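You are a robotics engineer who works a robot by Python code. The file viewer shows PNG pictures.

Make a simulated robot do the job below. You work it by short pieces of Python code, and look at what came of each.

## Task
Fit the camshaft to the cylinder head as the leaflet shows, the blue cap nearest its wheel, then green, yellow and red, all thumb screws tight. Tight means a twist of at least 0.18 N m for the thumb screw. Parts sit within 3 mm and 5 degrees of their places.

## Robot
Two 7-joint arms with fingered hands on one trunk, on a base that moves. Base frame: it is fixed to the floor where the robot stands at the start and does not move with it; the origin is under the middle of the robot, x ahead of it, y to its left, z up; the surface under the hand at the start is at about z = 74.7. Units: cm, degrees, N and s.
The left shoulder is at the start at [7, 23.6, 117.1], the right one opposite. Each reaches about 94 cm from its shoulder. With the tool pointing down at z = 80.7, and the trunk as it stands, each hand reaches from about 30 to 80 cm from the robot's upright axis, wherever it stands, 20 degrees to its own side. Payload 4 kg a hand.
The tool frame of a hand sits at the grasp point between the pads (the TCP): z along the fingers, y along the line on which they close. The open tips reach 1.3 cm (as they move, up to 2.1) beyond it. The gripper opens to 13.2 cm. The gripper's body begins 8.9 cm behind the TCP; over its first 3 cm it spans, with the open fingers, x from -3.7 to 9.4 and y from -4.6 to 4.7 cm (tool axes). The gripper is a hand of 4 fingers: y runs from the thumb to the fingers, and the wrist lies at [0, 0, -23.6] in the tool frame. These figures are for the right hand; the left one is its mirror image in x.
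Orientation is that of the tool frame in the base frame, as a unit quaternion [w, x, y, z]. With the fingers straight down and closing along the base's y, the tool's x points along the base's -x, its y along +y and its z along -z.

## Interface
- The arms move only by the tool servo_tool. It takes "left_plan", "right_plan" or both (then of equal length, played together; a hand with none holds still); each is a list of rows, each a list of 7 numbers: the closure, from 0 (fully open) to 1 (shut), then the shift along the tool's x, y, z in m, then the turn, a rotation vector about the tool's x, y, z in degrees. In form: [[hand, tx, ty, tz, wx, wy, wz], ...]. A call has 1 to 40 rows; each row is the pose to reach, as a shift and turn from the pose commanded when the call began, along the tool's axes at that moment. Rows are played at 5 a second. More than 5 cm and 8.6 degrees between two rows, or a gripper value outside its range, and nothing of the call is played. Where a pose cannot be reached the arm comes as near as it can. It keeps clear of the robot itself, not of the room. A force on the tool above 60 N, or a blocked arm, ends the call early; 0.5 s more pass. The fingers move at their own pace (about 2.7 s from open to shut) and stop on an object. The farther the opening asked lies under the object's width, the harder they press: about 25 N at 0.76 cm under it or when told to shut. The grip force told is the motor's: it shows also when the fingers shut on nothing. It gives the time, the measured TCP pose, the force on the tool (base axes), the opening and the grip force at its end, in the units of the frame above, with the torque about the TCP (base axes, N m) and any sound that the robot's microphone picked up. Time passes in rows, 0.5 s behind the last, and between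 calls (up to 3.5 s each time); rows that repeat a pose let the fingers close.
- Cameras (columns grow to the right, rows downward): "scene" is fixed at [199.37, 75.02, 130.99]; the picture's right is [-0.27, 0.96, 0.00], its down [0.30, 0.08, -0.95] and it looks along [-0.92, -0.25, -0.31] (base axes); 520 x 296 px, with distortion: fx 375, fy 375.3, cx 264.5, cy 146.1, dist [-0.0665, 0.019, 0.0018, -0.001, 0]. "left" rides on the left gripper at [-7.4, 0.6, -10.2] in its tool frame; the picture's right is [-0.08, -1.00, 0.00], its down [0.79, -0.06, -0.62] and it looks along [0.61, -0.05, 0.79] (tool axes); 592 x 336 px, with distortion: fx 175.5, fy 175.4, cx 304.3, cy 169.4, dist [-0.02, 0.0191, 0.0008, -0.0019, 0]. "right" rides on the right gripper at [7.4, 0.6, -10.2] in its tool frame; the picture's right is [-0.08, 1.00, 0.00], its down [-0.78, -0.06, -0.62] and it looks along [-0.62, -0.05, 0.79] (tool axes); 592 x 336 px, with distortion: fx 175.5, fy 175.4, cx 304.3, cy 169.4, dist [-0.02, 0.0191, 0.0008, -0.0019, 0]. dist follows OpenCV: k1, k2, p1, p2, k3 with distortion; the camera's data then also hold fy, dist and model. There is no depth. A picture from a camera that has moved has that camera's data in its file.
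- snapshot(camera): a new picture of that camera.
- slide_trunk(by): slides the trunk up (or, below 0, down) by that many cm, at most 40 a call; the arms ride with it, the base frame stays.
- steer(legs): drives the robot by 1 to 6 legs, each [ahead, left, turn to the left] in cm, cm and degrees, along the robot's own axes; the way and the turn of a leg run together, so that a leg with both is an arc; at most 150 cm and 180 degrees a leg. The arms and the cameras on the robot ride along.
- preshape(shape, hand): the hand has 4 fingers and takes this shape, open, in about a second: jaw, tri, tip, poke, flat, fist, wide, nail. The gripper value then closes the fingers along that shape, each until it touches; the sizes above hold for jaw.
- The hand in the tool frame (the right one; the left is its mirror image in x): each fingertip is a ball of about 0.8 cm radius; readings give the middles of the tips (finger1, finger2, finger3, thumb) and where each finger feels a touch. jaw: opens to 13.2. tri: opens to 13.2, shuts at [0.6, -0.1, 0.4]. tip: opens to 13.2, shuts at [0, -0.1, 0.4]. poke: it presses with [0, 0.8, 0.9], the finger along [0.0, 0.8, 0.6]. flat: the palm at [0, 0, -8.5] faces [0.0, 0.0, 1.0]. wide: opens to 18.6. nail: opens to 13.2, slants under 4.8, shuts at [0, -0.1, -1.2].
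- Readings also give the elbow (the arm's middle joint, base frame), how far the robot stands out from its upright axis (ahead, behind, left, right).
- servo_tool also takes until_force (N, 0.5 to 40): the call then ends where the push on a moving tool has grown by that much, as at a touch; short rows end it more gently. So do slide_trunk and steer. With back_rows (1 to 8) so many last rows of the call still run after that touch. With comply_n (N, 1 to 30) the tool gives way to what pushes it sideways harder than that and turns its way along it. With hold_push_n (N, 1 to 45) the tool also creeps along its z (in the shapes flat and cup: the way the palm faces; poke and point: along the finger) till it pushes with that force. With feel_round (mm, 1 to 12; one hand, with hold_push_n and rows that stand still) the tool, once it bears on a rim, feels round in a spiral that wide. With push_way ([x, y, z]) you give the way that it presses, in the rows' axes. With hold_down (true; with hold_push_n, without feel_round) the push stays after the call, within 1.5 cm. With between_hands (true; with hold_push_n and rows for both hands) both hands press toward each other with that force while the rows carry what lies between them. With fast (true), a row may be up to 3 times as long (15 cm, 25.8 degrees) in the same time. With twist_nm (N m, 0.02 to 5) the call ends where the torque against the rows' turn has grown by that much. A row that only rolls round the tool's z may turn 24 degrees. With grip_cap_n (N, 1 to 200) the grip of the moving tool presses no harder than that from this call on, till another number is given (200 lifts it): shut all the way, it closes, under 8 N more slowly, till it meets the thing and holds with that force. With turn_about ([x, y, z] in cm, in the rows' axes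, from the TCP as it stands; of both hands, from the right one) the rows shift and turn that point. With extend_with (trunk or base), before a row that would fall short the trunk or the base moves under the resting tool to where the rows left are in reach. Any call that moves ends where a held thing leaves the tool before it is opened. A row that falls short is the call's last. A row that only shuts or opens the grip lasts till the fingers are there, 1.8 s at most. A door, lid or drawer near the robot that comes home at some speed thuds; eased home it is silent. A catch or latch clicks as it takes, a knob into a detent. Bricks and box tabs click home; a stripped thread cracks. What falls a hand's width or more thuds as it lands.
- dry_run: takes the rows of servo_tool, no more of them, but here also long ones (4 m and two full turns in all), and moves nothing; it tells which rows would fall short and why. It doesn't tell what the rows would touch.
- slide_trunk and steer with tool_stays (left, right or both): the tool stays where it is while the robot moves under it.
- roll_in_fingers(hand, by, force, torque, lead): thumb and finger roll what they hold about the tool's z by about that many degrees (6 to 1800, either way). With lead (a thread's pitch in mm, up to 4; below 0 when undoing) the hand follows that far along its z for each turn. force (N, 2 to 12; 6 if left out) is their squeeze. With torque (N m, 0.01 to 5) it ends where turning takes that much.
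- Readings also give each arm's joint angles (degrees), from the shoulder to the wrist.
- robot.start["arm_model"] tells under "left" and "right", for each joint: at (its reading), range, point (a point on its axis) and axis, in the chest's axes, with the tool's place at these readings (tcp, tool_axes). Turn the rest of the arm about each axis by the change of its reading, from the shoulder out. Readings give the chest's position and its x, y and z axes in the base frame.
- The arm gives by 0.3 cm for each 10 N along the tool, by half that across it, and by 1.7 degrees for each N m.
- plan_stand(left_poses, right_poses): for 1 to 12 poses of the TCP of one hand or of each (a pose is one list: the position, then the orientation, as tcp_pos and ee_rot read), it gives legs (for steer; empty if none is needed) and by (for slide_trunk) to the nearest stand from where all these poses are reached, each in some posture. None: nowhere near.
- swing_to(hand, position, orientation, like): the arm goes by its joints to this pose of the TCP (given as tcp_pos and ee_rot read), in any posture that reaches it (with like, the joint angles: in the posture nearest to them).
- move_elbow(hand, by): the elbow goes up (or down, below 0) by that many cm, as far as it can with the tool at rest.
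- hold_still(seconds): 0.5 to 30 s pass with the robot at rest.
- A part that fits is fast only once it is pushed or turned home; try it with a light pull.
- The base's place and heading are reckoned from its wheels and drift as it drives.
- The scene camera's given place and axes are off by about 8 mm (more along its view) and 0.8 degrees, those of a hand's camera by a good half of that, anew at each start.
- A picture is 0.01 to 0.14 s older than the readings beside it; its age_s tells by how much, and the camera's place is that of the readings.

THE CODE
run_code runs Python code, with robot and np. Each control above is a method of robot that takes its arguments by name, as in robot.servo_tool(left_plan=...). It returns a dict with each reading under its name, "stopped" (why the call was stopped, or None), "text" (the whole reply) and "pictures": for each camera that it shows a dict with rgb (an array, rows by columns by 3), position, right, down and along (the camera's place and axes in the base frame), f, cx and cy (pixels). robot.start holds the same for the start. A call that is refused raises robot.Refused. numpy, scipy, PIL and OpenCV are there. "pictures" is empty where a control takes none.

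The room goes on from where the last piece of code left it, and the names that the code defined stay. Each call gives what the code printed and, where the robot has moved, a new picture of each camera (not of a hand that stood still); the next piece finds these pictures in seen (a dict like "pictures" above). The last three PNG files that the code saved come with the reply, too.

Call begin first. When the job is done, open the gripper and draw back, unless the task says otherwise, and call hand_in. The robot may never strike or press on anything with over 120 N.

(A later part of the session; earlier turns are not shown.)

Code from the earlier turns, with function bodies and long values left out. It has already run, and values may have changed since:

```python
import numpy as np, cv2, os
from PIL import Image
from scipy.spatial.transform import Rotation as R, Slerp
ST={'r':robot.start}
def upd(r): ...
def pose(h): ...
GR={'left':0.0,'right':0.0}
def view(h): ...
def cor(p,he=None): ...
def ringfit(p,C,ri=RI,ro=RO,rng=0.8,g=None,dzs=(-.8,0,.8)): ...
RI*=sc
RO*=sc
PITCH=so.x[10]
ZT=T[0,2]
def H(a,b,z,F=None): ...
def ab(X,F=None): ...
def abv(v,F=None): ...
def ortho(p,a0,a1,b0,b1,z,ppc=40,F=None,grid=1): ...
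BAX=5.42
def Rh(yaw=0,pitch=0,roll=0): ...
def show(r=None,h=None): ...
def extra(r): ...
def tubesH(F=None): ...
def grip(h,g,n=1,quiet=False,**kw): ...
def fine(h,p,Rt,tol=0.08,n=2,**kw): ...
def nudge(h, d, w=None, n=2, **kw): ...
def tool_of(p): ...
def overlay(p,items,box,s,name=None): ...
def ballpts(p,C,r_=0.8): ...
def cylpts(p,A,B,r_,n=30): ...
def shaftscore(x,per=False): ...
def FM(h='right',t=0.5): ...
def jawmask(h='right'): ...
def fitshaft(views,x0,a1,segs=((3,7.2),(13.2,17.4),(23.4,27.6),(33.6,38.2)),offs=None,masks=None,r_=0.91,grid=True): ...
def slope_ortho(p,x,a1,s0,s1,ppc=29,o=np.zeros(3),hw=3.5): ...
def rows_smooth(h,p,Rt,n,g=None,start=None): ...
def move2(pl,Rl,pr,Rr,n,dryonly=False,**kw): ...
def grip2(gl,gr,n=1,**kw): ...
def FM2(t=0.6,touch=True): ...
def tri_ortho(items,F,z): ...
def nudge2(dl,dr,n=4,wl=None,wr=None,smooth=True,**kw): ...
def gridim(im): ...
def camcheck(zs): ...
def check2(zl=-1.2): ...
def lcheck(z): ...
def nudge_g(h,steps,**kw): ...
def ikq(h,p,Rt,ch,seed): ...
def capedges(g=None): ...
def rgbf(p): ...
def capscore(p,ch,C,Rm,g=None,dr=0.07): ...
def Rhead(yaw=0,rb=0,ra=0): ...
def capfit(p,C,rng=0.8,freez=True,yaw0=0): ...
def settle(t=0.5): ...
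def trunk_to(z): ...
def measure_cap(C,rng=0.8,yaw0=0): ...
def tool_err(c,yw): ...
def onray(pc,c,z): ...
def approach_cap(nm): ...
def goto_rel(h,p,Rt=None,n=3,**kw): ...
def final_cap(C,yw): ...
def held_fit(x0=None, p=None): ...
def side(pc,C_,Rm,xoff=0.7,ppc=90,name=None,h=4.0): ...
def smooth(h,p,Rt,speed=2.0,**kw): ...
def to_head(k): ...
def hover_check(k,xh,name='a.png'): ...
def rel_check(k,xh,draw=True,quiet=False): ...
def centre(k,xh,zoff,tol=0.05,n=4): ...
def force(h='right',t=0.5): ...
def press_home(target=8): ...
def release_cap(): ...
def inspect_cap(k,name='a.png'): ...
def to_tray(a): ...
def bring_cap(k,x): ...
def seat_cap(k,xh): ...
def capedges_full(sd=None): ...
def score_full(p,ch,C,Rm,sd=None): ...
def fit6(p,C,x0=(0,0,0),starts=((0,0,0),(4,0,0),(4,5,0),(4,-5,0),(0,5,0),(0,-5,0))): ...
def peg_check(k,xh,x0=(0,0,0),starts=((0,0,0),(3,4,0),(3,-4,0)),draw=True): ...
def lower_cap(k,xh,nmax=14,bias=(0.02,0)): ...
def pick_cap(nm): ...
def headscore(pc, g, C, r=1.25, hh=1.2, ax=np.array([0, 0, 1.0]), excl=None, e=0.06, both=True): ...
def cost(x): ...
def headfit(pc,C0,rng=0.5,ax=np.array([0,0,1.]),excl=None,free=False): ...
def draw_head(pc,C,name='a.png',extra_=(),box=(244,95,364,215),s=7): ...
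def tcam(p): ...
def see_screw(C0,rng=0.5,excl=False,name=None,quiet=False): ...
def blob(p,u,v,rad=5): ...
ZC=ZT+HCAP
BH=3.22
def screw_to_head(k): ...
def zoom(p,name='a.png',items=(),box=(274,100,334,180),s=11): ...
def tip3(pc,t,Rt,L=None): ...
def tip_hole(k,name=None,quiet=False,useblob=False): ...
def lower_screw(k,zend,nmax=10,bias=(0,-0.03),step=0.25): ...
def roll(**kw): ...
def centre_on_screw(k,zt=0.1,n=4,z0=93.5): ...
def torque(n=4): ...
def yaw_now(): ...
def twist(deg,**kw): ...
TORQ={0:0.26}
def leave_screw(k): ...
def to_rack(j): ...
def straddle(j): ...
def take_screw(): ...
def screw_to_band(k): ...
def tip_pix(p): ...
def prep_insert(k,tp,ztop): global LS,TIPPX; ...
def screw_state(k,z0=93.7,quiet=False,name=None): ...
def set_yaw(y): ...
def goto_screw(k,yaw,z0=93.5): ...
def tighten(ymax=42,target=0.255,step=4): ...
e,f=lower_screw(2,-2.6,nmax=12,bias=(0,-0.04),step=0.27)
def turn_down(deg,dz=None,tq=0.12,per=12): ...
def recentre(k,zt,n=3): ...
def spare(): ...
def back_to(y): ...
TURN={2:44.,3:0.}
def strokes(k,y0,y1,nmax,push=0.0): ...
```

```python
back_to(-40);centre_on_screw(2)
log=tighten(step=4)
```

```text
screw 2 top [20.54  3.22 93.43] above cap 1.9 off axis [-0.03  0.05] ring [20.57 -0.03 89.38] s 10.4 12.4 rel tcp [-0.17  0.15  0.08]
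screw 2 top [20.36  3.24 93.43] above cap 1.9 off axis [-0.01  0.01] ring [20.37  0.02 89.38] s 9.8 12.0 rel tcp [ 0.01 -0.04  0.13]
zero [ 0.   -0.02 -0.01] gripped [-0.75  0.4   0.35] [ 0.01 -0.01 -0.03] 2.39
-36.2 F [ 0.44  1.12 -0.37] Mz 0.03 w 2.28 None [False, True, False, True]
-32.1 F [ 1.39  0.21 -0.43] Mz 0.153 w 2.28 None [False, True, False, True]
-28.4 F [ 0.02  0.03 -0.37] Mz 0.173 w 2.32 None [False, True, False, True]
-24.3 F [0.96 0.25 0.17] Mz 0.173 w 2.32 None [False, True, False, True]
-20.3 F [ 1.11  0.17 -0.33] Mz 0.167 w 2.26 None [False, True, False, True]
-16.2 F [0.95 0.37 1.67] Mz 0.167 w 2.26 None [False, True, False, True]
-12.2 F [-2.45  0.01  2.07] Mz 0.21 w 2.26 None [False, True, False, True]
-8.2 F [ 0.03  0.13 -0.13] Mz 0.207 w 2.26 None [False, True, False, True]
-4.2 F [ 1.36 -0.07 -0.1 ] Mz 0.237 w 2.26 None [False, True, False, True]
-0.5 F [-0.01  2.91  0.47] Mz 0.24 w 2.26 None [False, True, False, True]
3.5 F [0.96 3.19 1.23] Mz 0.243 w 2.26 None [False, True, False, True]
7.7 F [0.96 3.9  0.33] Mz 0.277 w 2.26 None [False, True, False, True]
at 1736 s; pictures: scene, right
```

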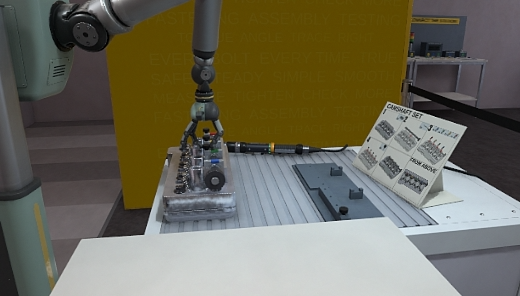

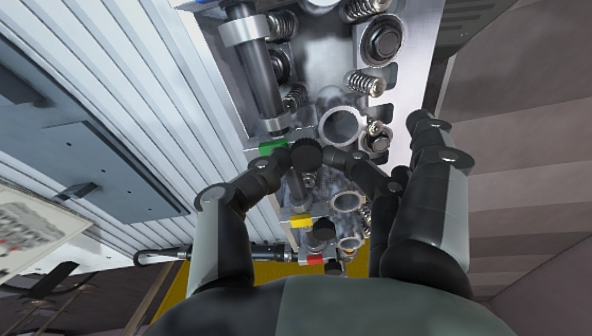

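```python
TORQ[2]=0.27
leave_screw(2);to_rack(3);C=straddle(3);show(h='right')
```

```text
open [ 0.22 -0.23  0.6 ] [-0.02  0.02 -0.01] 4.73
t 1752.3 stopped None
  right ab [47.4  42.17 83.61] z [ 0. -0. -1.] y [-0. -1.  0.] F [-0.36 -0.04 -0.7 ] M [ 0.03 -0.01  0.  ] w 4.73 g 0.1 J [10, 103, -92, 28, -27, 72, -36]
head [47.49 42.15 80.87] 7.2 tcp [47.41 42.18 83.7 ] rel [ 0.08 -0.02 -2.83]
head [47.5  41.97 80.87] 7.4 tcp [47.48 41.71 82.33] rel [ 0.02  0.26 -1.46]
head [47.61 42.03 80.87] 7.1 tcp [47.69 42.08 80.82] rel [-0.08 -0.04  0.05]
head [47.6  42.09 80.87] 7.2 tcp [47.48 42.11 80.61] rel [ 0.12 -0.01  0.26]
head [47.55 42.11 80.87] 7.1 tcp [47.56 41.98 80.83] rel [-0.01  0.13  0.04]
t 1758.8 stopped None
  right ab [47.43 42.12 80.82] z [ 0. -0. -1.] y [-0. -1.  0.] F [ 0.22 -0.   -0.2 ] M [ 0.02 -0.01  0.01] w 4.73 g 0.1 J [14, 100, -95, 28, -28, 70, -37]
at 1759 s; pictures: scene, right, left, a.png
```

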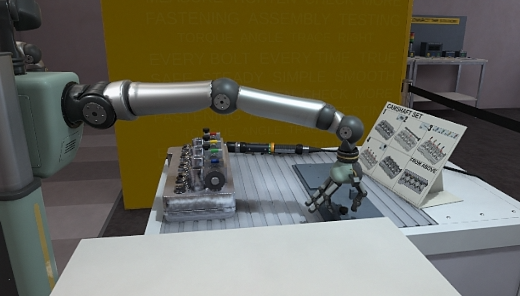

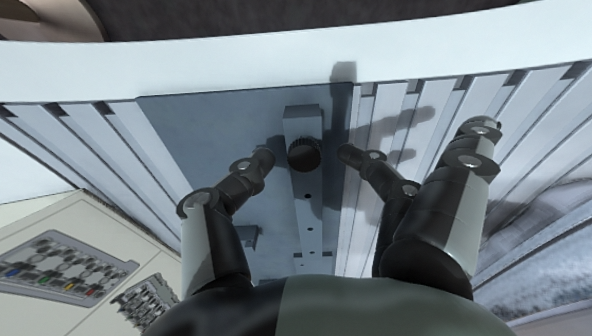

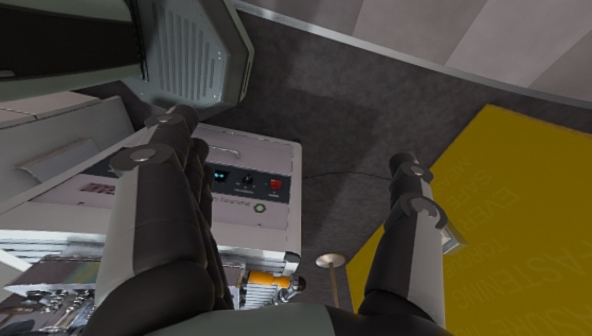

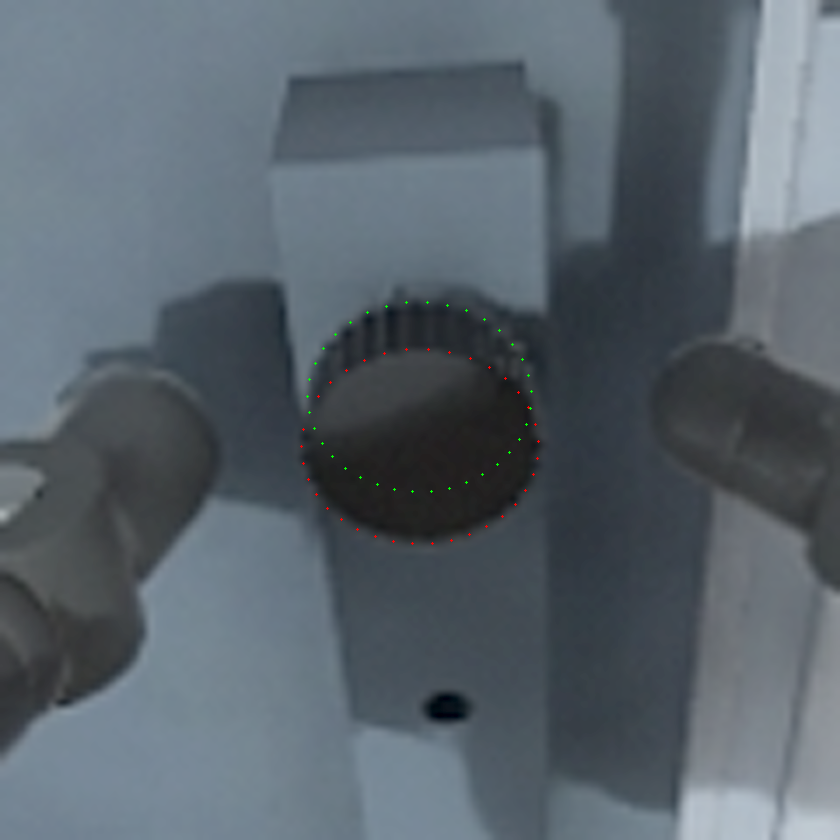

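```python
take_screw();screw_to_band(3);p=view('right');_=zoom(p);tp=tip_pix(p)
```

```text
g 1.0 w 2.39 f 13.9 [[2.28, 9.33, -0.51], [0.04, 1.58, 0.44], [-2.28, 9.16, -0.27], [-0.02, -2.18, 0.32]]
  >> right_touch: [-, [0.04, 1.0, 0.38], -, [-0.05, -1.58, 0.28]]
closed F [ 0.07 -0.72 -0.9 ] [ 0.02 -0.   -0.02] 2.39
t 1767.4 stopped None
  right ab [47.48 42.01 87.11] z [ 0. -0. -1.] y [-0. -1.  0.] F [ 0.35 -0.19  0.  ] M [-0.01  0.02  0.05] w 2.36 g 14.1 J [8, 106, -91, 30, -27, 75, -36]
  >> right_touch: [-, [0.04, 1.12, 0.49], -, [0.03, -1.51, 0.31]]
t 1780.2 stopped None
  right ab [31.19  5.31 98.35] z [ 0.01  0.   -1.  ] y [-0. -1. -0.] F [-0.71  0.37  0.  ] M [-0.03  0.01  0.02] w 2.2 g 13.8 J [34, 137, -81, 136, -40, 4, -5]
  >> right_touch: [-, [-0.03, 1.08, 0.46], -, [0.08, -1.5, 0.27]]
[[0.  0.  0.  0.  0.  0.  0.  0.  0.  0.  0.  0.  0.  0. ]
 [0.  0.  0.  0.  0.  0.  0.  0.  0.  0.  0.  0.  0.  0. ]
 [0.  0.  0.  0.  0.  0.  0.  0.  0.  0.  0.  0.  0.  0. ]
 [0.  0.  0.  0.  0.  0.  0.  0.  0.  0.  0.  0.  0.  0. ]
 [0.  0.  0.  0.1 0.2 0.2 0.2 0.2 0.1 0.1 0.  0.1 0.1 0.1]
 [0.  0.  0.1 0.3 0.4 0.5 0.5 0.4 0.3 0.1 0.1 0.1 0.1 0.1]
 [0.  0.  0.2 0.6 0.7 0.8 0.8 0.7 0.5 0.2 0.1 0.1 0.1 0.1]
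 [0.  0.1 0.3 0.8 0.9 1.  0.9 0.8 0.6 0.4 0.2 0.1 0.1 0.1]
 [0.  0.1 0.4 0.8 0.9 1.  1.  0.9 0.7 0.5 0.3 0.3 0.3 0.3]
 [0.2 0.3 0.5 0.8 0.9 1.  1.  1.  0.8 0.7 0.6 0.5 0.6 0.6]
 [0.5 0.6 0.7 0.9 0.9 1.  1.  1.  0.9 0.9 0.8 0.8 0.8 0.8]]
[[155 154 154 156 153 154 153 152 150 148 149 147 148 146]
 [155 152 153 154 152 152 153 152 149 146 144 143 145 144]
 [156 154 154 152 154 152 153 150 146 146 143 141 137 136]
 [153 154 153 152 150 151 151 150 145 142 141 136 132 131]
 [153 154 151 149 149 145 148 146 142 140 136 133 129 128]
 [152 152 146 149 170 151 172 168 144 134 132 128 126 126]
 [151 148 151 214 192 140 160 170 146 132 127 126 122 123]
 [152 150 159 229 203 132 151 167 148 130 125 125 121 121]
 [152 148 158 233 214 130 142 148 120 117 123 119 116 115]
 [131 126 131 234 192 121 129 138 108  89  91 101  98  88]
 [102  98 105 233 185 117 120 135 107  75  74  87  89  81]]
tip 301.45 129.9 width 6.0
at 1780 s; pictures: scene, right, left, b.png, a.png
```

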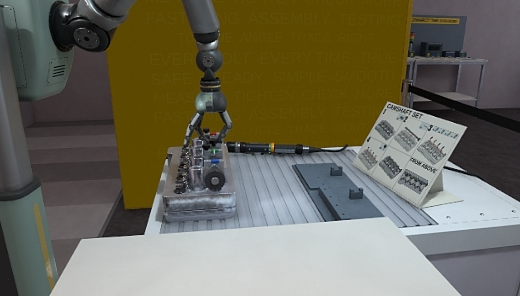

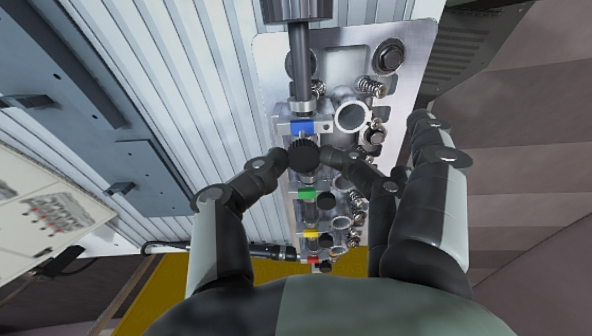

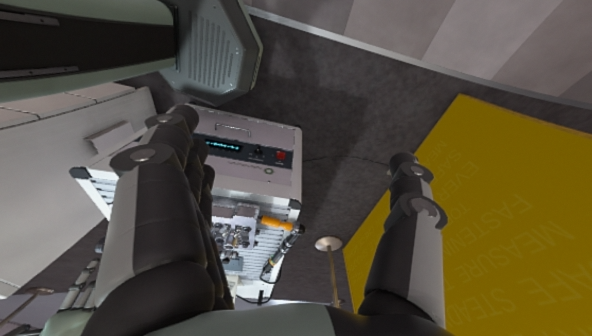

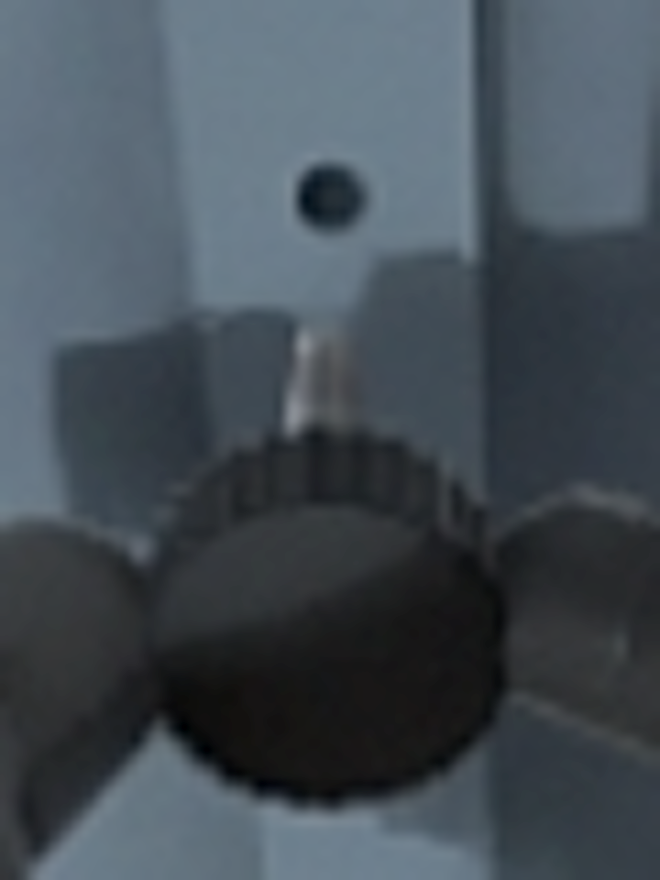

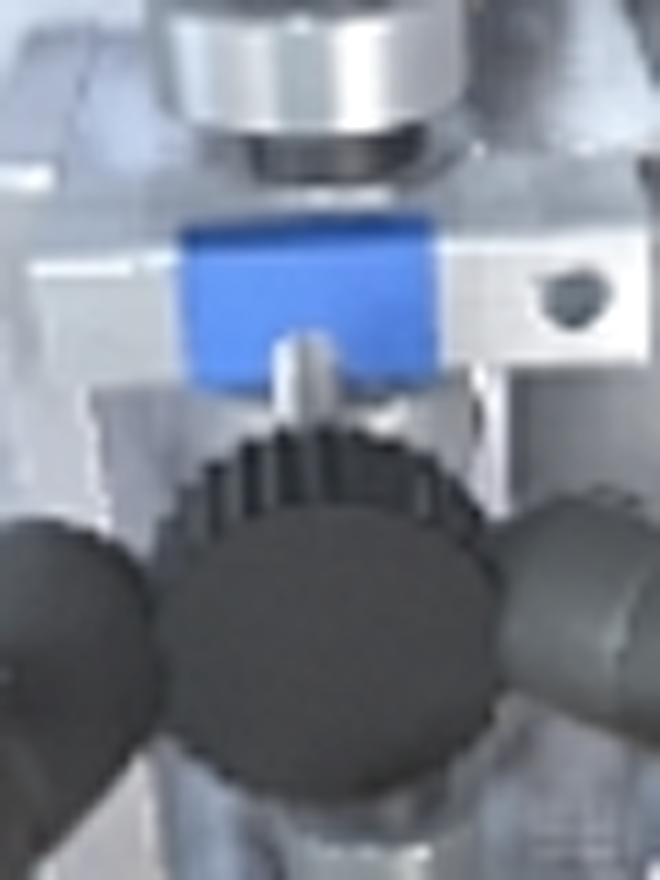

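```python
trunk_to(137);smooth('right',H(3*PITCH+.65,5.45,98.3),Rh(180),1.2);settle();show(h='right')
p=view('right');tp=tip_pix(p)
assert abs(tp[0]-301.8)<1.6 and abs(tp[1]-129.9)<1.2
prep_insert(3,tp,-0.04)
e,f=lower_screw(3,-0.35);show(h='right')
```

```text
t 1783.6 stopped None
  right ab [31.48  5.46 98.38] z [-0.  0. -1.] y [-0. -1. -0.] F [ 0.73  0.52 -0.1 ] M [0.   0.   0.02] w 2.2 g 14.1 J [35, 129, -88, 133, -36, -3, -7]
  >> right_touch: [-, [-0.04, 1.13, 0.49], -, [0.12, -1.43, 0.23]]
[[0.  0.  0.  0.  0.  0.  0.  0.  0.  0.  0.  0.  0.  0. ]
 [0.  0.  0.  0.  0.  0.  0.  0.  0.  0.  0.  0.  0.  0. ]
 [0.  0.  0.  0.  0.  0.  0.  0.  0.  0.  0.  0.  0.  0. ]
 [0.  0.  0.  0.  0.  0.  0.  0.  0.  0.  0.  0.  0.  0.1]
 [0.  0.  0.  0.1 0.2 0.2 0.2 0.2 0.1 0.1 0.  0.  0.1 0.1]
 [0.  0.  0.1 0.3 0.4 0.5 0.5 0.4 0.3 0.1 0.1 0.1 0.1 0.1]
 [0.  0.  0.2 0.5 0.7 0.8 0.8 0.7 0.5 0.2 0.1 0.1 0.1 0.1]
 [0.  0.1 0.3 0.7 0.9 1.  1.  0.9 0.6 0.4 0.2 0.1 0.1 0.1]
 [0.1 0.2 0.4 0.7 0.9 1.  1.  0.9 0.8 0.5 0.4 0.3 0.3 0.3]
 [0.4 0.4 0.6 0.8 1.  1.  1.  1.  0.9 0.8 0.7 0.6 0.6 0.6]
 [0.7 0.7 0.8 0.9 1.  1.  1.  1.  1.  0.9 0.9 0.9 0.9 0.9]]
[[144 146 144 145 144 144 144 143 143 141 139 138 139 139]
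 [144 144 143 143 144 143 143 142 142 140 138 135 134 133]
 [146 146 145 144 144 143 143 142 140 137 136 133 132 128]
 [144 144 144 144 144 144 143 141 138 136 134 130 127 125]
 [144 144 144 140 140 137 138 138 133 134 133 131 127 124]
 [144 142 139 140 161 142 162 156 137 130 128 127 127 125]
 [141 138 141 204 180 131 149 154 136 128 124 123 122 122]
 [143 141 150 221 189 123 139 150 134 125 125 124 121 122]
 [143 138 140 225 199 121 131 137 113 109 113 113 107 103]
 [111 102 108 222 176 112 121 130 104  81  84  86  79  79]
 [ 93  81  90 213 169 107 109 126 104  74  72  73  71  76]]
tip 301.5 129.9 width 6.0
tip in tool [-0.11 -0.29  4.66] head [-0.07 -0.17 -0.04] axis [-0.01  0.03 -1.  ] turn [-1.77 -0.63 -0.  ]
  blob-capfit [ 0.   -0.08  0.  ] 6.1
tcp [30.67  2.96 98.5 ] cap [30.68  5.32 91.79] -0.8 6.8 tip-hole [ 0.01 -0.06  2.31]
  blob-capfit [-0.01 -0.06  0.  ] 6.4
tcp [30.73  3.08 97.51] cap [30.71  5.4  91.71] -0.7 6.7 tip-hole [ 0.02 -0.    1.32]
  blob-capfit [-0.03 -0.06  0.  ] 6.4
tcp [30.71  3.09 97.56] cap [30.72  5.39 91.7 ] -0.7 6.8 tip-hole [-0.    0.02  1.37]
tip-hole [-0.    0.02  1.37] F [0.41 0.57 0.1 ] w 2.2 13.8
tip-hole [-0.07 -0.07  0.99] F [-0.11 -1.07 -0.7 ] w 2.2 14.3
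tip-hole [ 0.09 -0.06  0.6 ] F [0.23 0.44 0.4 ] w 2.2 14.4
tip-hole [-0.04 -0.02  0.18] F [-0.76  0.06 -0.7 ] w 2.2 14.3
tip-hole [-0.05 -0.    0.03] F [-0.35  0.19 -0.5 ] w 2.2 14.2
tip-hole [-0.09  0.04 -0.35] F [0.  0.  0.2] w 2.2 14.3
t 1801.1 stopped None
  right ab [30.74  3.02 95.94] z [ 0.01 -0.02 -1.  ] y [-0.   -1.    0.02] F [0.  0.  0.2] M [0.   0.01 0.02] w 2.2 g 14.3 J [34, 125, -90, 133, -35, -6, -5]
  >> right_touch: [-, [-0.07, 1.11, 0.42], -, [0.13, -1.48, 0.22]]
at 1801 s; pictures: scene, right, left, b.png, a.png
```

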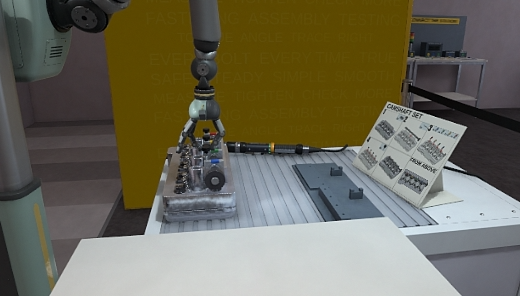

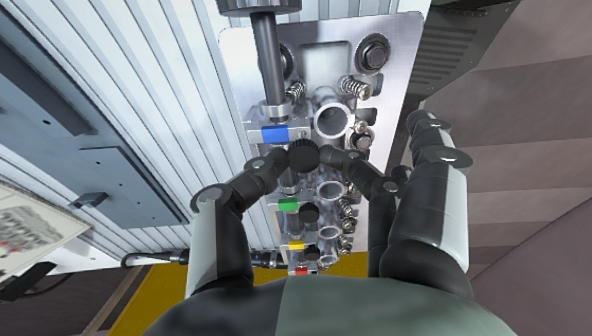

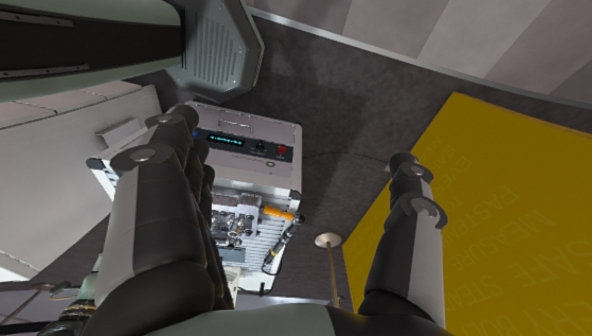

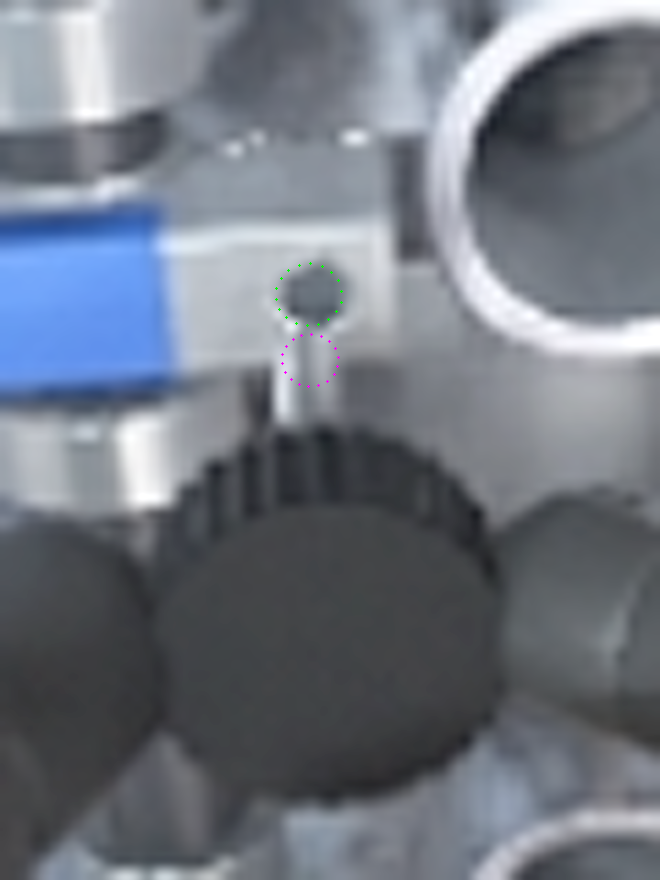

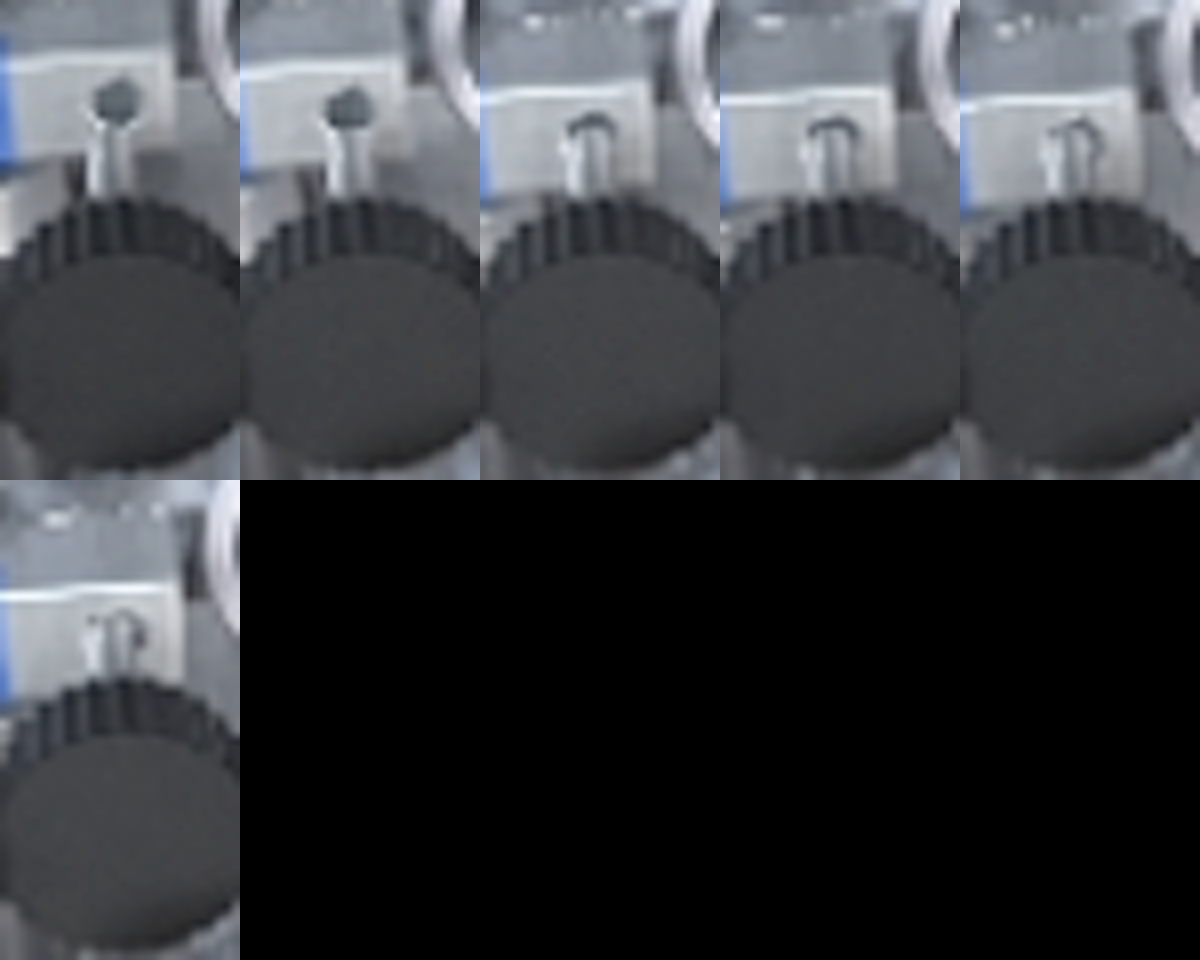

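```python
e,f=lower_screw(3,-2.6,nmax=12,bias=(0,-0.06),step=0.27)
show(h='right')
assert f[2]>2 and e[2]<-2.0
r=turn_down(42,per=6);print(r['stopped'],yaw_now(),torque(2));TURN[3]=42.
strokes(3,-60,42,5,push=0.06)
grip('right',0.68,1,quiet=True);back_to(0);_=screw_state(3,name='b.png')
```

```text
tip-hole [-0.09  0.04 -0.35] F [-0.82 -0.7  -1.1 ] w 2.2 14.1
tip-hole [-0.05  0.03 -0.47] F [-0.07  0.72 -0.4 ] w 2.2 14.8
tip-hole [-0.03  0.   -0.71] F [ 0.44 -0.46 -0.8 ] w 2.2 13.7
tip-hole [ 0.05 -0.13 -0.92] F [0.73 0.75 0.1 ] w 2.2 13.7
tip-hole [-0.02 -0.03 -1.29] F [-0.13  0.18  0.9 ] w 2.2 13.8
tip-hole [-0.15 -0.03 -1.71] F [ 0.55  0.84 -1.  ] w 2.2 14.6
tip-hole [-0.21 -0.08 -1.92] F [ 0.06  0.76 -0.5 ] w 2.2 14.4
tip-hole [-0.05 -0.09 -2.06] F [ 0.74  0.97 -0.4 ] w 2.2 14.0
tip-hole [ 0.19 -0.03 -2.23] F [ 0.04 -0.36  2.3 ] w 2.23 13.5
t 1819.9 stopped None
  right ab [30.77  3.1  93.96] z [ 0.01 -0.02 -1.  ] y [-0.   -1.    0.02] F [ 0.04 -0.36  2.3 ] M [0.01 0.02 0.01] w 2.23 g 13.5 J [34, 122, -92, 131, -32, -8, -6]
  >> right_touch: [-, [-0.07, 1.02, 0.45], -, [-0.2, -1.52, 0.31]]
None 42.25802604517642 (array([-0.08, -1.65,  0.9 ]), array([-0.06,  0.01,  0.  ]))
0 d [ 0.04  0.02 -0.04] w 2.16 turned 144 F [-2.46 -0.06  0.05] Mz 0.035 None J [38, 121, -95, 132, -34, -11, 36]
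1 d [ 0.03 -0.13 -0.06] w 2.2 turned 246 F [-3.59  0.37 -0.3 ] Mz 0.02 None J [38, 121, -95, 132, -33, -11, 36]
2 d [-0.05  0.01  0.01] w 2.21 turned 348 F [-3.54 -1.47 -0.7 ] Mz 0.03 None J [37, 121, -95, 131, -34, -10, 36]
3 d [-0.03 -0.01  0.06] w 2.34 turned 450 F [-0.02 -0.89  1.75] Mz 0.005 None J [37, 120, -95, 132, -34, -11, 36]
4 d [0.02 0.   0.09] w 2.32 turned 552 F [-2.17 -1.01  1.05] Mz 0.035 None J [37, 120, -95, 131, -33, -11, 36]
screw 3 top [30.58  3.26 93.74] above cap 2.21 off axis [0.   0.02] ring [30.58  0.03 89.38] s 9.6 14.8 rel tcp [-0.07 -0.05  0.17]
at 1888 s; pictures: scene, right, a.png, b.png
```

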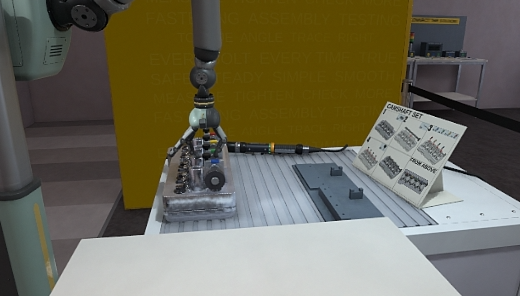

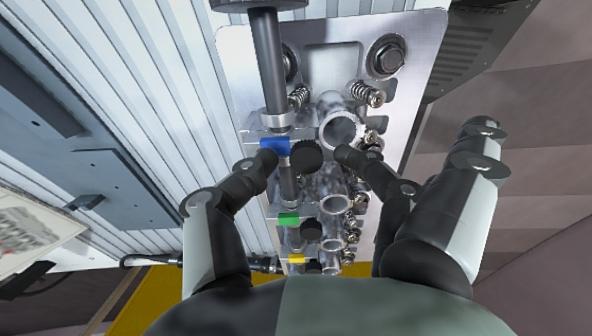

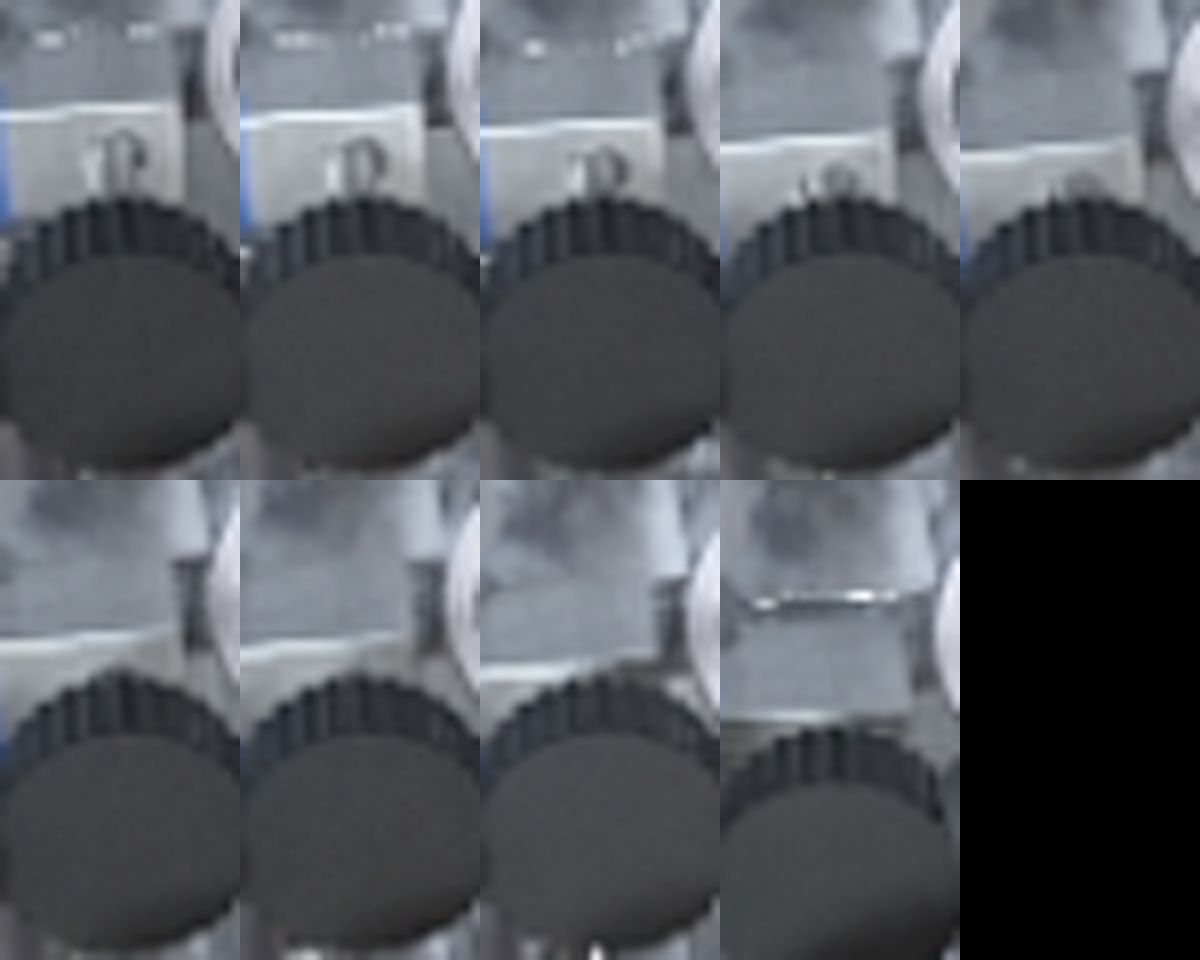

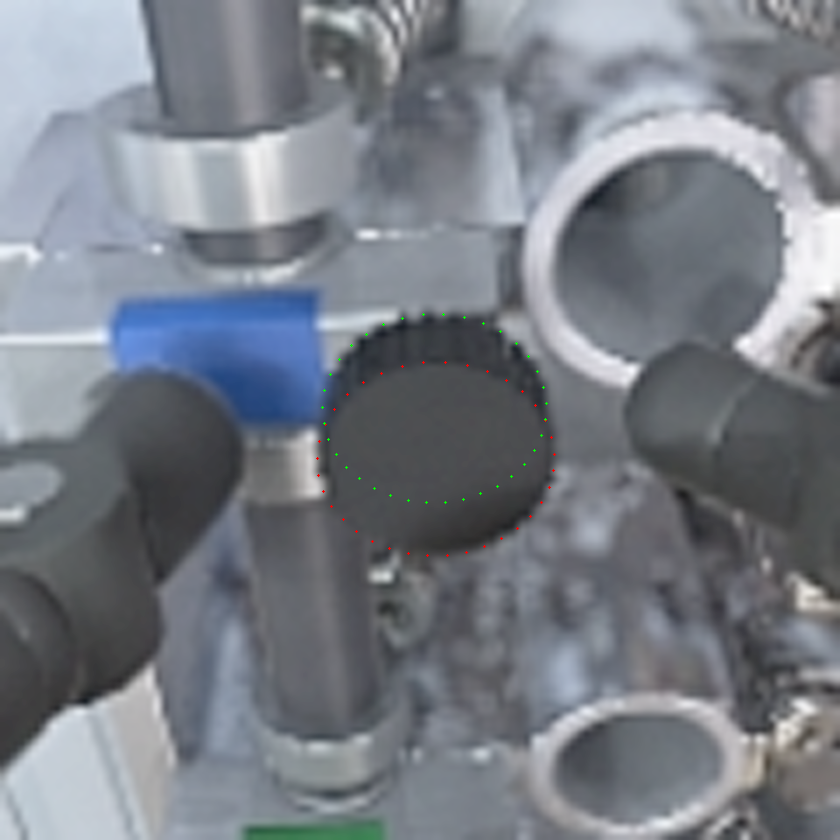

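```python
strokes(3,-60,42,12)
grip('right',0.68,1,quiet=True);back_to(0);_=screw_state(3,z0=93.5,name='b.png')
```

```text
0 d [-0.06 -0.05 -0.11] w 2.18 turned 654 F [-1.76 -2.92  0.15] Mz 0.065 None J [37, 121, -95, 131, -33, -11, 36]
1 d [ 0.07 -0.1   0.02] w 2.35 turned 756 F [ 0.51 -3.21  0.5 ] Mz 0.025 None J [36, 121, -95, 131, -32, -10, 36]
2 d [ 0.02 -0.   -0.01] w 2.27 turned 858 F [-2.08 -3.2   1.05] Mz 0.02 None J [38, 121, -95, 131, -34, -10, 36]
3 d [ 0.02 -0.    0.03] w 2.16 turned 960 F [-2.12 -3.06  0.1 ] Mz 0.045 None J [38, 121, -96, 131, -32, -10, 35]
4 d [-0.08 -0.02 -0.01] w 2.21 turned 1062 F [-2.8  -1.13  1.8 ] Mz 0.03 None J [37, 121, -95, 131, -33, -10, 36]
5 d [ 0.05 -0.01  0.01] w 2.32 turned 1164 F [-1.69  2.59  0.2 ] Mz 0.045 None J [37, 121, -95, 132, -33, -11, 36]
6 d [ 0.1   0.03 -0.12] w 2.03 turned 1267 F [-2.21  1.05  1.7 ] Mz 0.045 None J [36, 121, -94, 132, -33, -11, 36]
7 d [ 0.1  0.  -0.1] w 2.01 turned 1368 F [-2.1   1.05  0.15] Mz 0.01 None J [37, 121, -95, 132, -33, -11, 36]
8 d [-0.03 -0.02 -0.02] w 1.96 turned 1470 F [ 0.52  0.35 -0.25] Mz 0.075 None J [37, 120, -95, 131, -33, -10, 36]
9 d [-0.    0.06 -0.07] w 2.02 turned 1529 F [ 0.85  0.   -0.5 ] Mz 0.06 stopped in row 6 (right hand): the torque grew by the amount asked; the commanded pose is now the measured one J [32, 120, -93, 131, -30, -10, -7]
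screw 3 top [30.66  3.28 93.49] above cap 1.96 off axis [0.   0.01] ring [30.66  0.07 89.38] s 9.8 15.1 rel tcp [0.02 0.06 0.13]
at 1998 s; pictures: scene, b.png
```

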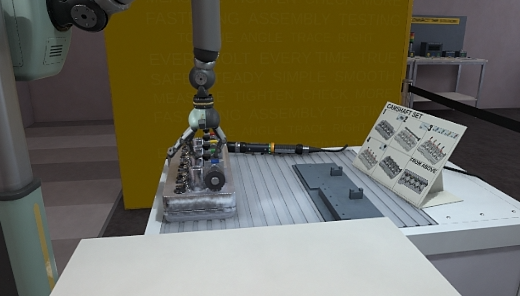

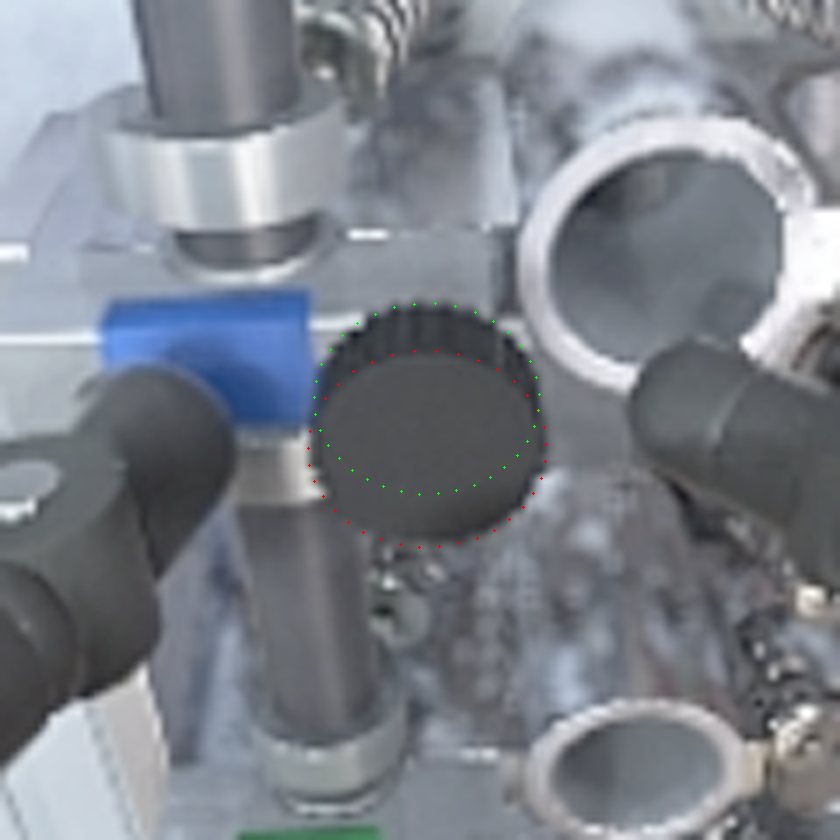

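```python
back_to(-35);centre_on_screw(3)
log=tighten(step=4)
```

```text
screw 3 top [30.58  3.13 93.47] above cap 1.94 off axis [-0.01  0.01] ring [30.59 -0.09 89.38] s 9.3 13.1 rel tcp [ 0.04 -0.01 -0.  ]
zero [-0.01  0.   -0.01] gripped [-0.1  -0.51  0.55] [-0.07 -0.03 -0.02] 2.1
-31.1 F [-0.56 -0.35 -0.53] Mz 0.133 w 2.1 None [False, True, False, True]
-27.5 F [-0.06  2.6   0.37] Mz 0.157 w 2.1 None [False, True, False, True]
-23.3 F [-1.05 -0.2   0.37] Mz 0.183 w 2.1 None [False, True, False, True]
-19.4 F [-2.17 -1.61  0.3 ] Mz 0.17 w 2.1 None [False, True, False, True]
-15.2 F [ 0.63 -0.37 -0.23] Mz 0.177 w 2.1 None [False, True, False, True]
-11.2 F [-3.23  0.08  0.07] Mz 0.193 w 2.1 None [False, True, False, True]
-7.5 F [-2.95  0.27  0.03] Mz 0.207 w 2.1 None [False, True, False, True]
-3.6 F [-0.7   0.25  0.43] Mz 0.23 w 2.1 None [False, True, False, True]
0.7 F [0.56 2.42 0.33] Mz 0.223 w 2.1 None [False, True, False, True]
4.6 F [0.62 2.76 0.03] Mz 0.233 w 2.1 None [False, True, False, True]
8.4 F [-1.66  1.14  0.1 ] Mz 0.241 w 2.1 None [False, True, False, True]
12.6 F [-2.06  0.67  0.33] Mz 0.257 w 2.1 None [False, True, False, True]
at 2035 s; pictures: scene, right
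```

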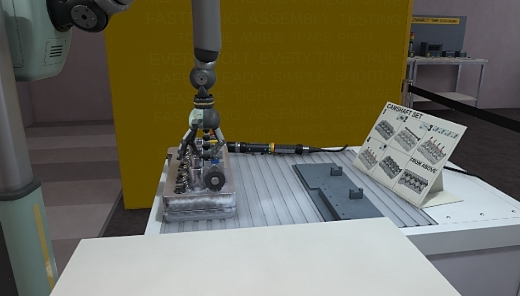

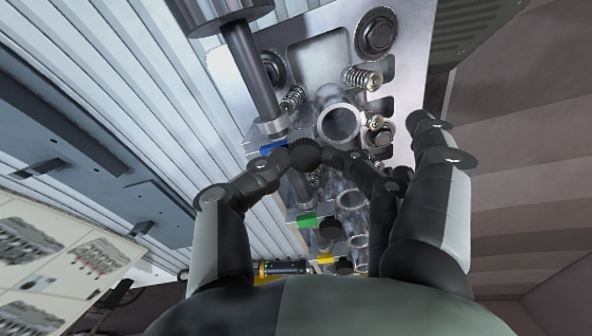

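```python
TORQ[3]=0.257
for k in (2,1,0):
    grip('right',0.66,1,quiet=True);nudge('right',[0,0,2.8],n=4)
    print('--- screw',k)
    goto_screw(k,-8)
    log=tighten(step=3,target=0.235,ymax=30)
grip('right',0.64,1,quiet=True);nudge('right',[0,0,3],n=4);show(h='right')
```

```text
--- screw 2
screw 2 top [20.43  3.23 93.5 ] above cap 1.97 off axis [-0.    0.02] ring [20.43  0.02 89.38] s 9.8 17.9 rel tcp [-0.01  0.13 -2.6 ]
screw 2 top [20.55  3.22 93.47] above cap 1.94 off axis [ 0.   -0.01] ring [20.55  0.02 89.38] s 9.4 14.3 rel tcp [0.14 0.04 0.36]
screw 2 top [20.47  3.18 93.46] above cap 1.93 off axis [ 0.   -0.03] ring [20.47  0.   89.38] s 9.7 15.8 rel tcp [0.01 0.05 0.17]
zero [-0.01 -0.01  0.01] gripped [ 3.02 -0.8  -0.05] [-0.05 -0.02  0.04] 2.16
-5.2 F [ 3.45 -1.1   0.03] Mz 0.12 w 2.14 None [False, True, False, True]
-2.2 F [ 1.2  -1.31 -0.07] Mz 0.147 w 2.14 None [False, True, False, True]
0.7 F [ 0.42  0.3  -0.33] Mz 0.17 w 2.14 None [False, True, False, True]
3.9 F [0.01 0.37 0.3 ] Mz 0.213 w 2.14 None [False, True, False, True]
6.2 F [-1.83 -0.54 -0.17] Mz 0.221 w 2.14 None [False, True, False, True]
9.5 F [-0.12 -0.16 -0.07] Mz 0.271 w 2.13 None [False, True, False, True]
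--- screw 1
screw 1 top [10.28  3.28 93.48] above cap 1.95 off axis [ 0.   -0.01] ring [10.28  0.09 89.38] s 10.0 17.5 rel tcp [-0.12  0.08 -2.35]
screw 1 top [10.14  3.22 93.48] above cap 1.95 off axis [ 0. -0.] ring [10.14  0.02 89.38] s 10.2 14.4 rel tcp [ 0.06 -0.01  0.32]
screw 1 top [10.21  3.15 93.47] above cap 1.94 off axis [ 0.   -0.01] ring [10.21 -0.03 89.38] s 9.8 14.3 rel tcp [-0.06 -0.06  0.11]
screw 1 top [10.29  3.23 93.45] above cap 1.92 off axis [-0.    0.01] ring [10.29  0.03 89.38] s 9.9 14.4 rel tcp [-0.04  0.08  0.13]
zero [-0.   -0.01  0.  ] gripped [ 0.58 -0.19  0.  ] [-0.05 -0.02 -0.02] 2.21
-5.0 F [-2.48 -0.13 -1.93] Mz 0.143 w 2.17 None [False, True, False, True]
-2.2 F [-2.6  -0.29 -3.07] Mz 0.24 w 2.18 None [False, True, False, True]
--- screw 0
screw 0 top [ 0.06  3.23 93.46] above cap 1.93 off axis [-0.    0.01] ring [ 0.06  0.03 89.38] s 10.8 18.1 rel tcp [-0.06  0.22 -2.06]
screw 0 top [-0.04  3.34 93.44] above cap 1.91 off axis [ 0.   -0.01] ring [-0.04  0.15 89.38] s 11.5 14.7 rel tcp [-0.   -0.07  0.1 ]
screw 0 top [-0.08  3.25 93.46] above cap 1.93 off axis [-0.    0.01] ring [-0.08  0.04 89.38] s 11.7 15.2 rel tcp [-0.07  0.01 -0.1 ]
screw 0 top [ 0.07  3.32 93.44] above cap 1.91 off axis [ 0.   -0.01] ring [ 0.07  0.14 89.38] s 11.0 14.6 rel tcp [-0.06  0.11  0.09]
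zero [ 0.   -0.01  0.  ] gripped [1.12 2.24 0.05] [-0.01 -0.    0.04] 2.14
-5.5 F [0.64 2.72 0.17] Mz 0.113 w 2.14 None [False, True, False, True]
-2.1 F [1.17 3.23 0.  ] Mz 0.123 w 2.14 None [False, True, False, True]
0.6 F [0.09 3.53 0.3 ] Mz 0.16 w 2.13 None [False, True, False, True]
3.6 F [-2.63  1.65  0.2 ] Mz 0.197 w 2.13 None [False, True, False, True]
6.1 F [ 0.08 -0.34 -0.13] Mz 0.243 w 2.14 None [False, True, False, True]
t 2119.5 stopped None
  right ab [-0.1   3.23 96.43] z [-0.   -0.01 -1.  ] y [-0.12 -0.99  0.01] F [-0.41 -0.35 -0.7 ] M [ 0.01  0.   -0.02] w 4.73 g 0.1 J [62, 77, -72, 103, -82, -8, 22]
at 2120 s; pictures: scene, right
```

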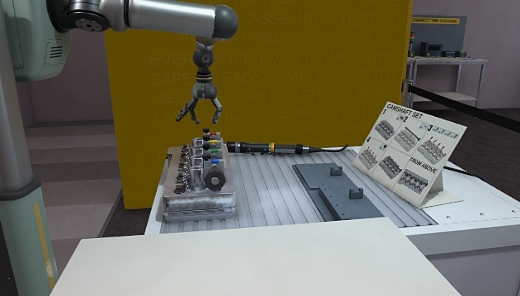

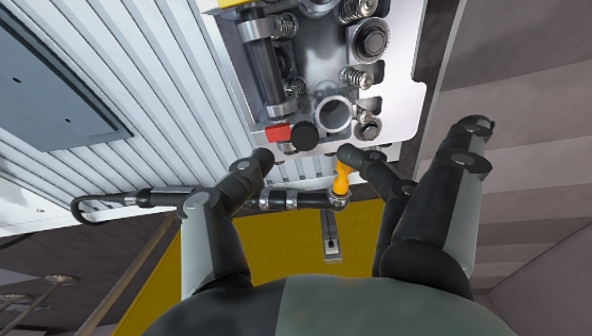

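```python
smooth('right',H(2,5,101),Rh(180),1.5);show(h='right')
ims=[];FV=[]
for k in range(4):
    smooth('right',H(max(k*PITCH-4.5,-1),6.0,98.5),Rh(180),2);settle();p=view('right');pc=cor(p);FV.append(p)
    c,yw,s=capfit(pc,H(k*PITCH,BAX,ZC),0.4);rg,sr=ringfit(pc,H(k*PITCH,0,ZT),RI,RO,0.4,None,(0,))
    print('cap',k,'rel',ab(onray(pc,c,ZC))-ab(onray(pc,rg,ZT))-[0,BAX,0],'free z',round(c[2]-rg[2],2),'yaw',round(yw,1),round(s,1),round(sr,1),np.round(ST['r']['right_joint angles']).astype(int).tolist())
    ims.append(ortho(pc,k*PITCH-5.1,k*PITCH+5.1,-3,11,ZC,36))
Image.fromarray(np.hstack(ims)).save('a.png')
smooth('right',H(24,14,104),Rh(180),2);settle();p=view('right');show(h='right')
Image.fromarray(cv2.resize(p['rgb'],None,fx=2.5,fy=2.5,interpolation=cv2.INTER_CUBIC)).save('b.png')
```

```text
t 2121.2 stopped None
  right ab [  2.18   5.05 100.98] z [-0.  0. -1.] y [-0.01 -1.   -0.  ] F [-0.11  1.08  0.1 ] M [-0.03  0.01  0.03] w 4.73 g 0.1 J [75, 82, -81, 107, -84, -4, 15]
cap 0 rel [-0.02 -0.01  2.15] free z 2.39 yaw -0.4 4.8 15.7 [73, 76, -82, 98, -82, -6, 11]
cap 1 rel [0.04 0.   2.15] free z 2.17 yaw -0.1 5.7 15.1 [69, 87, -82, 109, -78, -6, 12]
cap 2 rel [-0.    0.09  2.15] free z 2.0 yaw -1.0 5.4 14.3 [67, 104, -86, 122, -71, -5, 7]
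cap 3 rel [-0.02  0.02  2.15] free z 2.12 yaw -1.0 5.5 16.8 [66, 120, -95, 129, -62, -6, -4]
t 2132.1 stopped None
  right ab [ 23.81  14.13 104.04] z [ 0.  0. -1.] y [ 0. -1. -0.] F [ 0.75 -0.28 -0.1 ] M [ 0.   -0.01  0.01] w 4.73 g 0.2 J [62, 118, -80, 115, -71, 5, -11]
at 2132 s; pictures: scene, right, a.png, b.png
```

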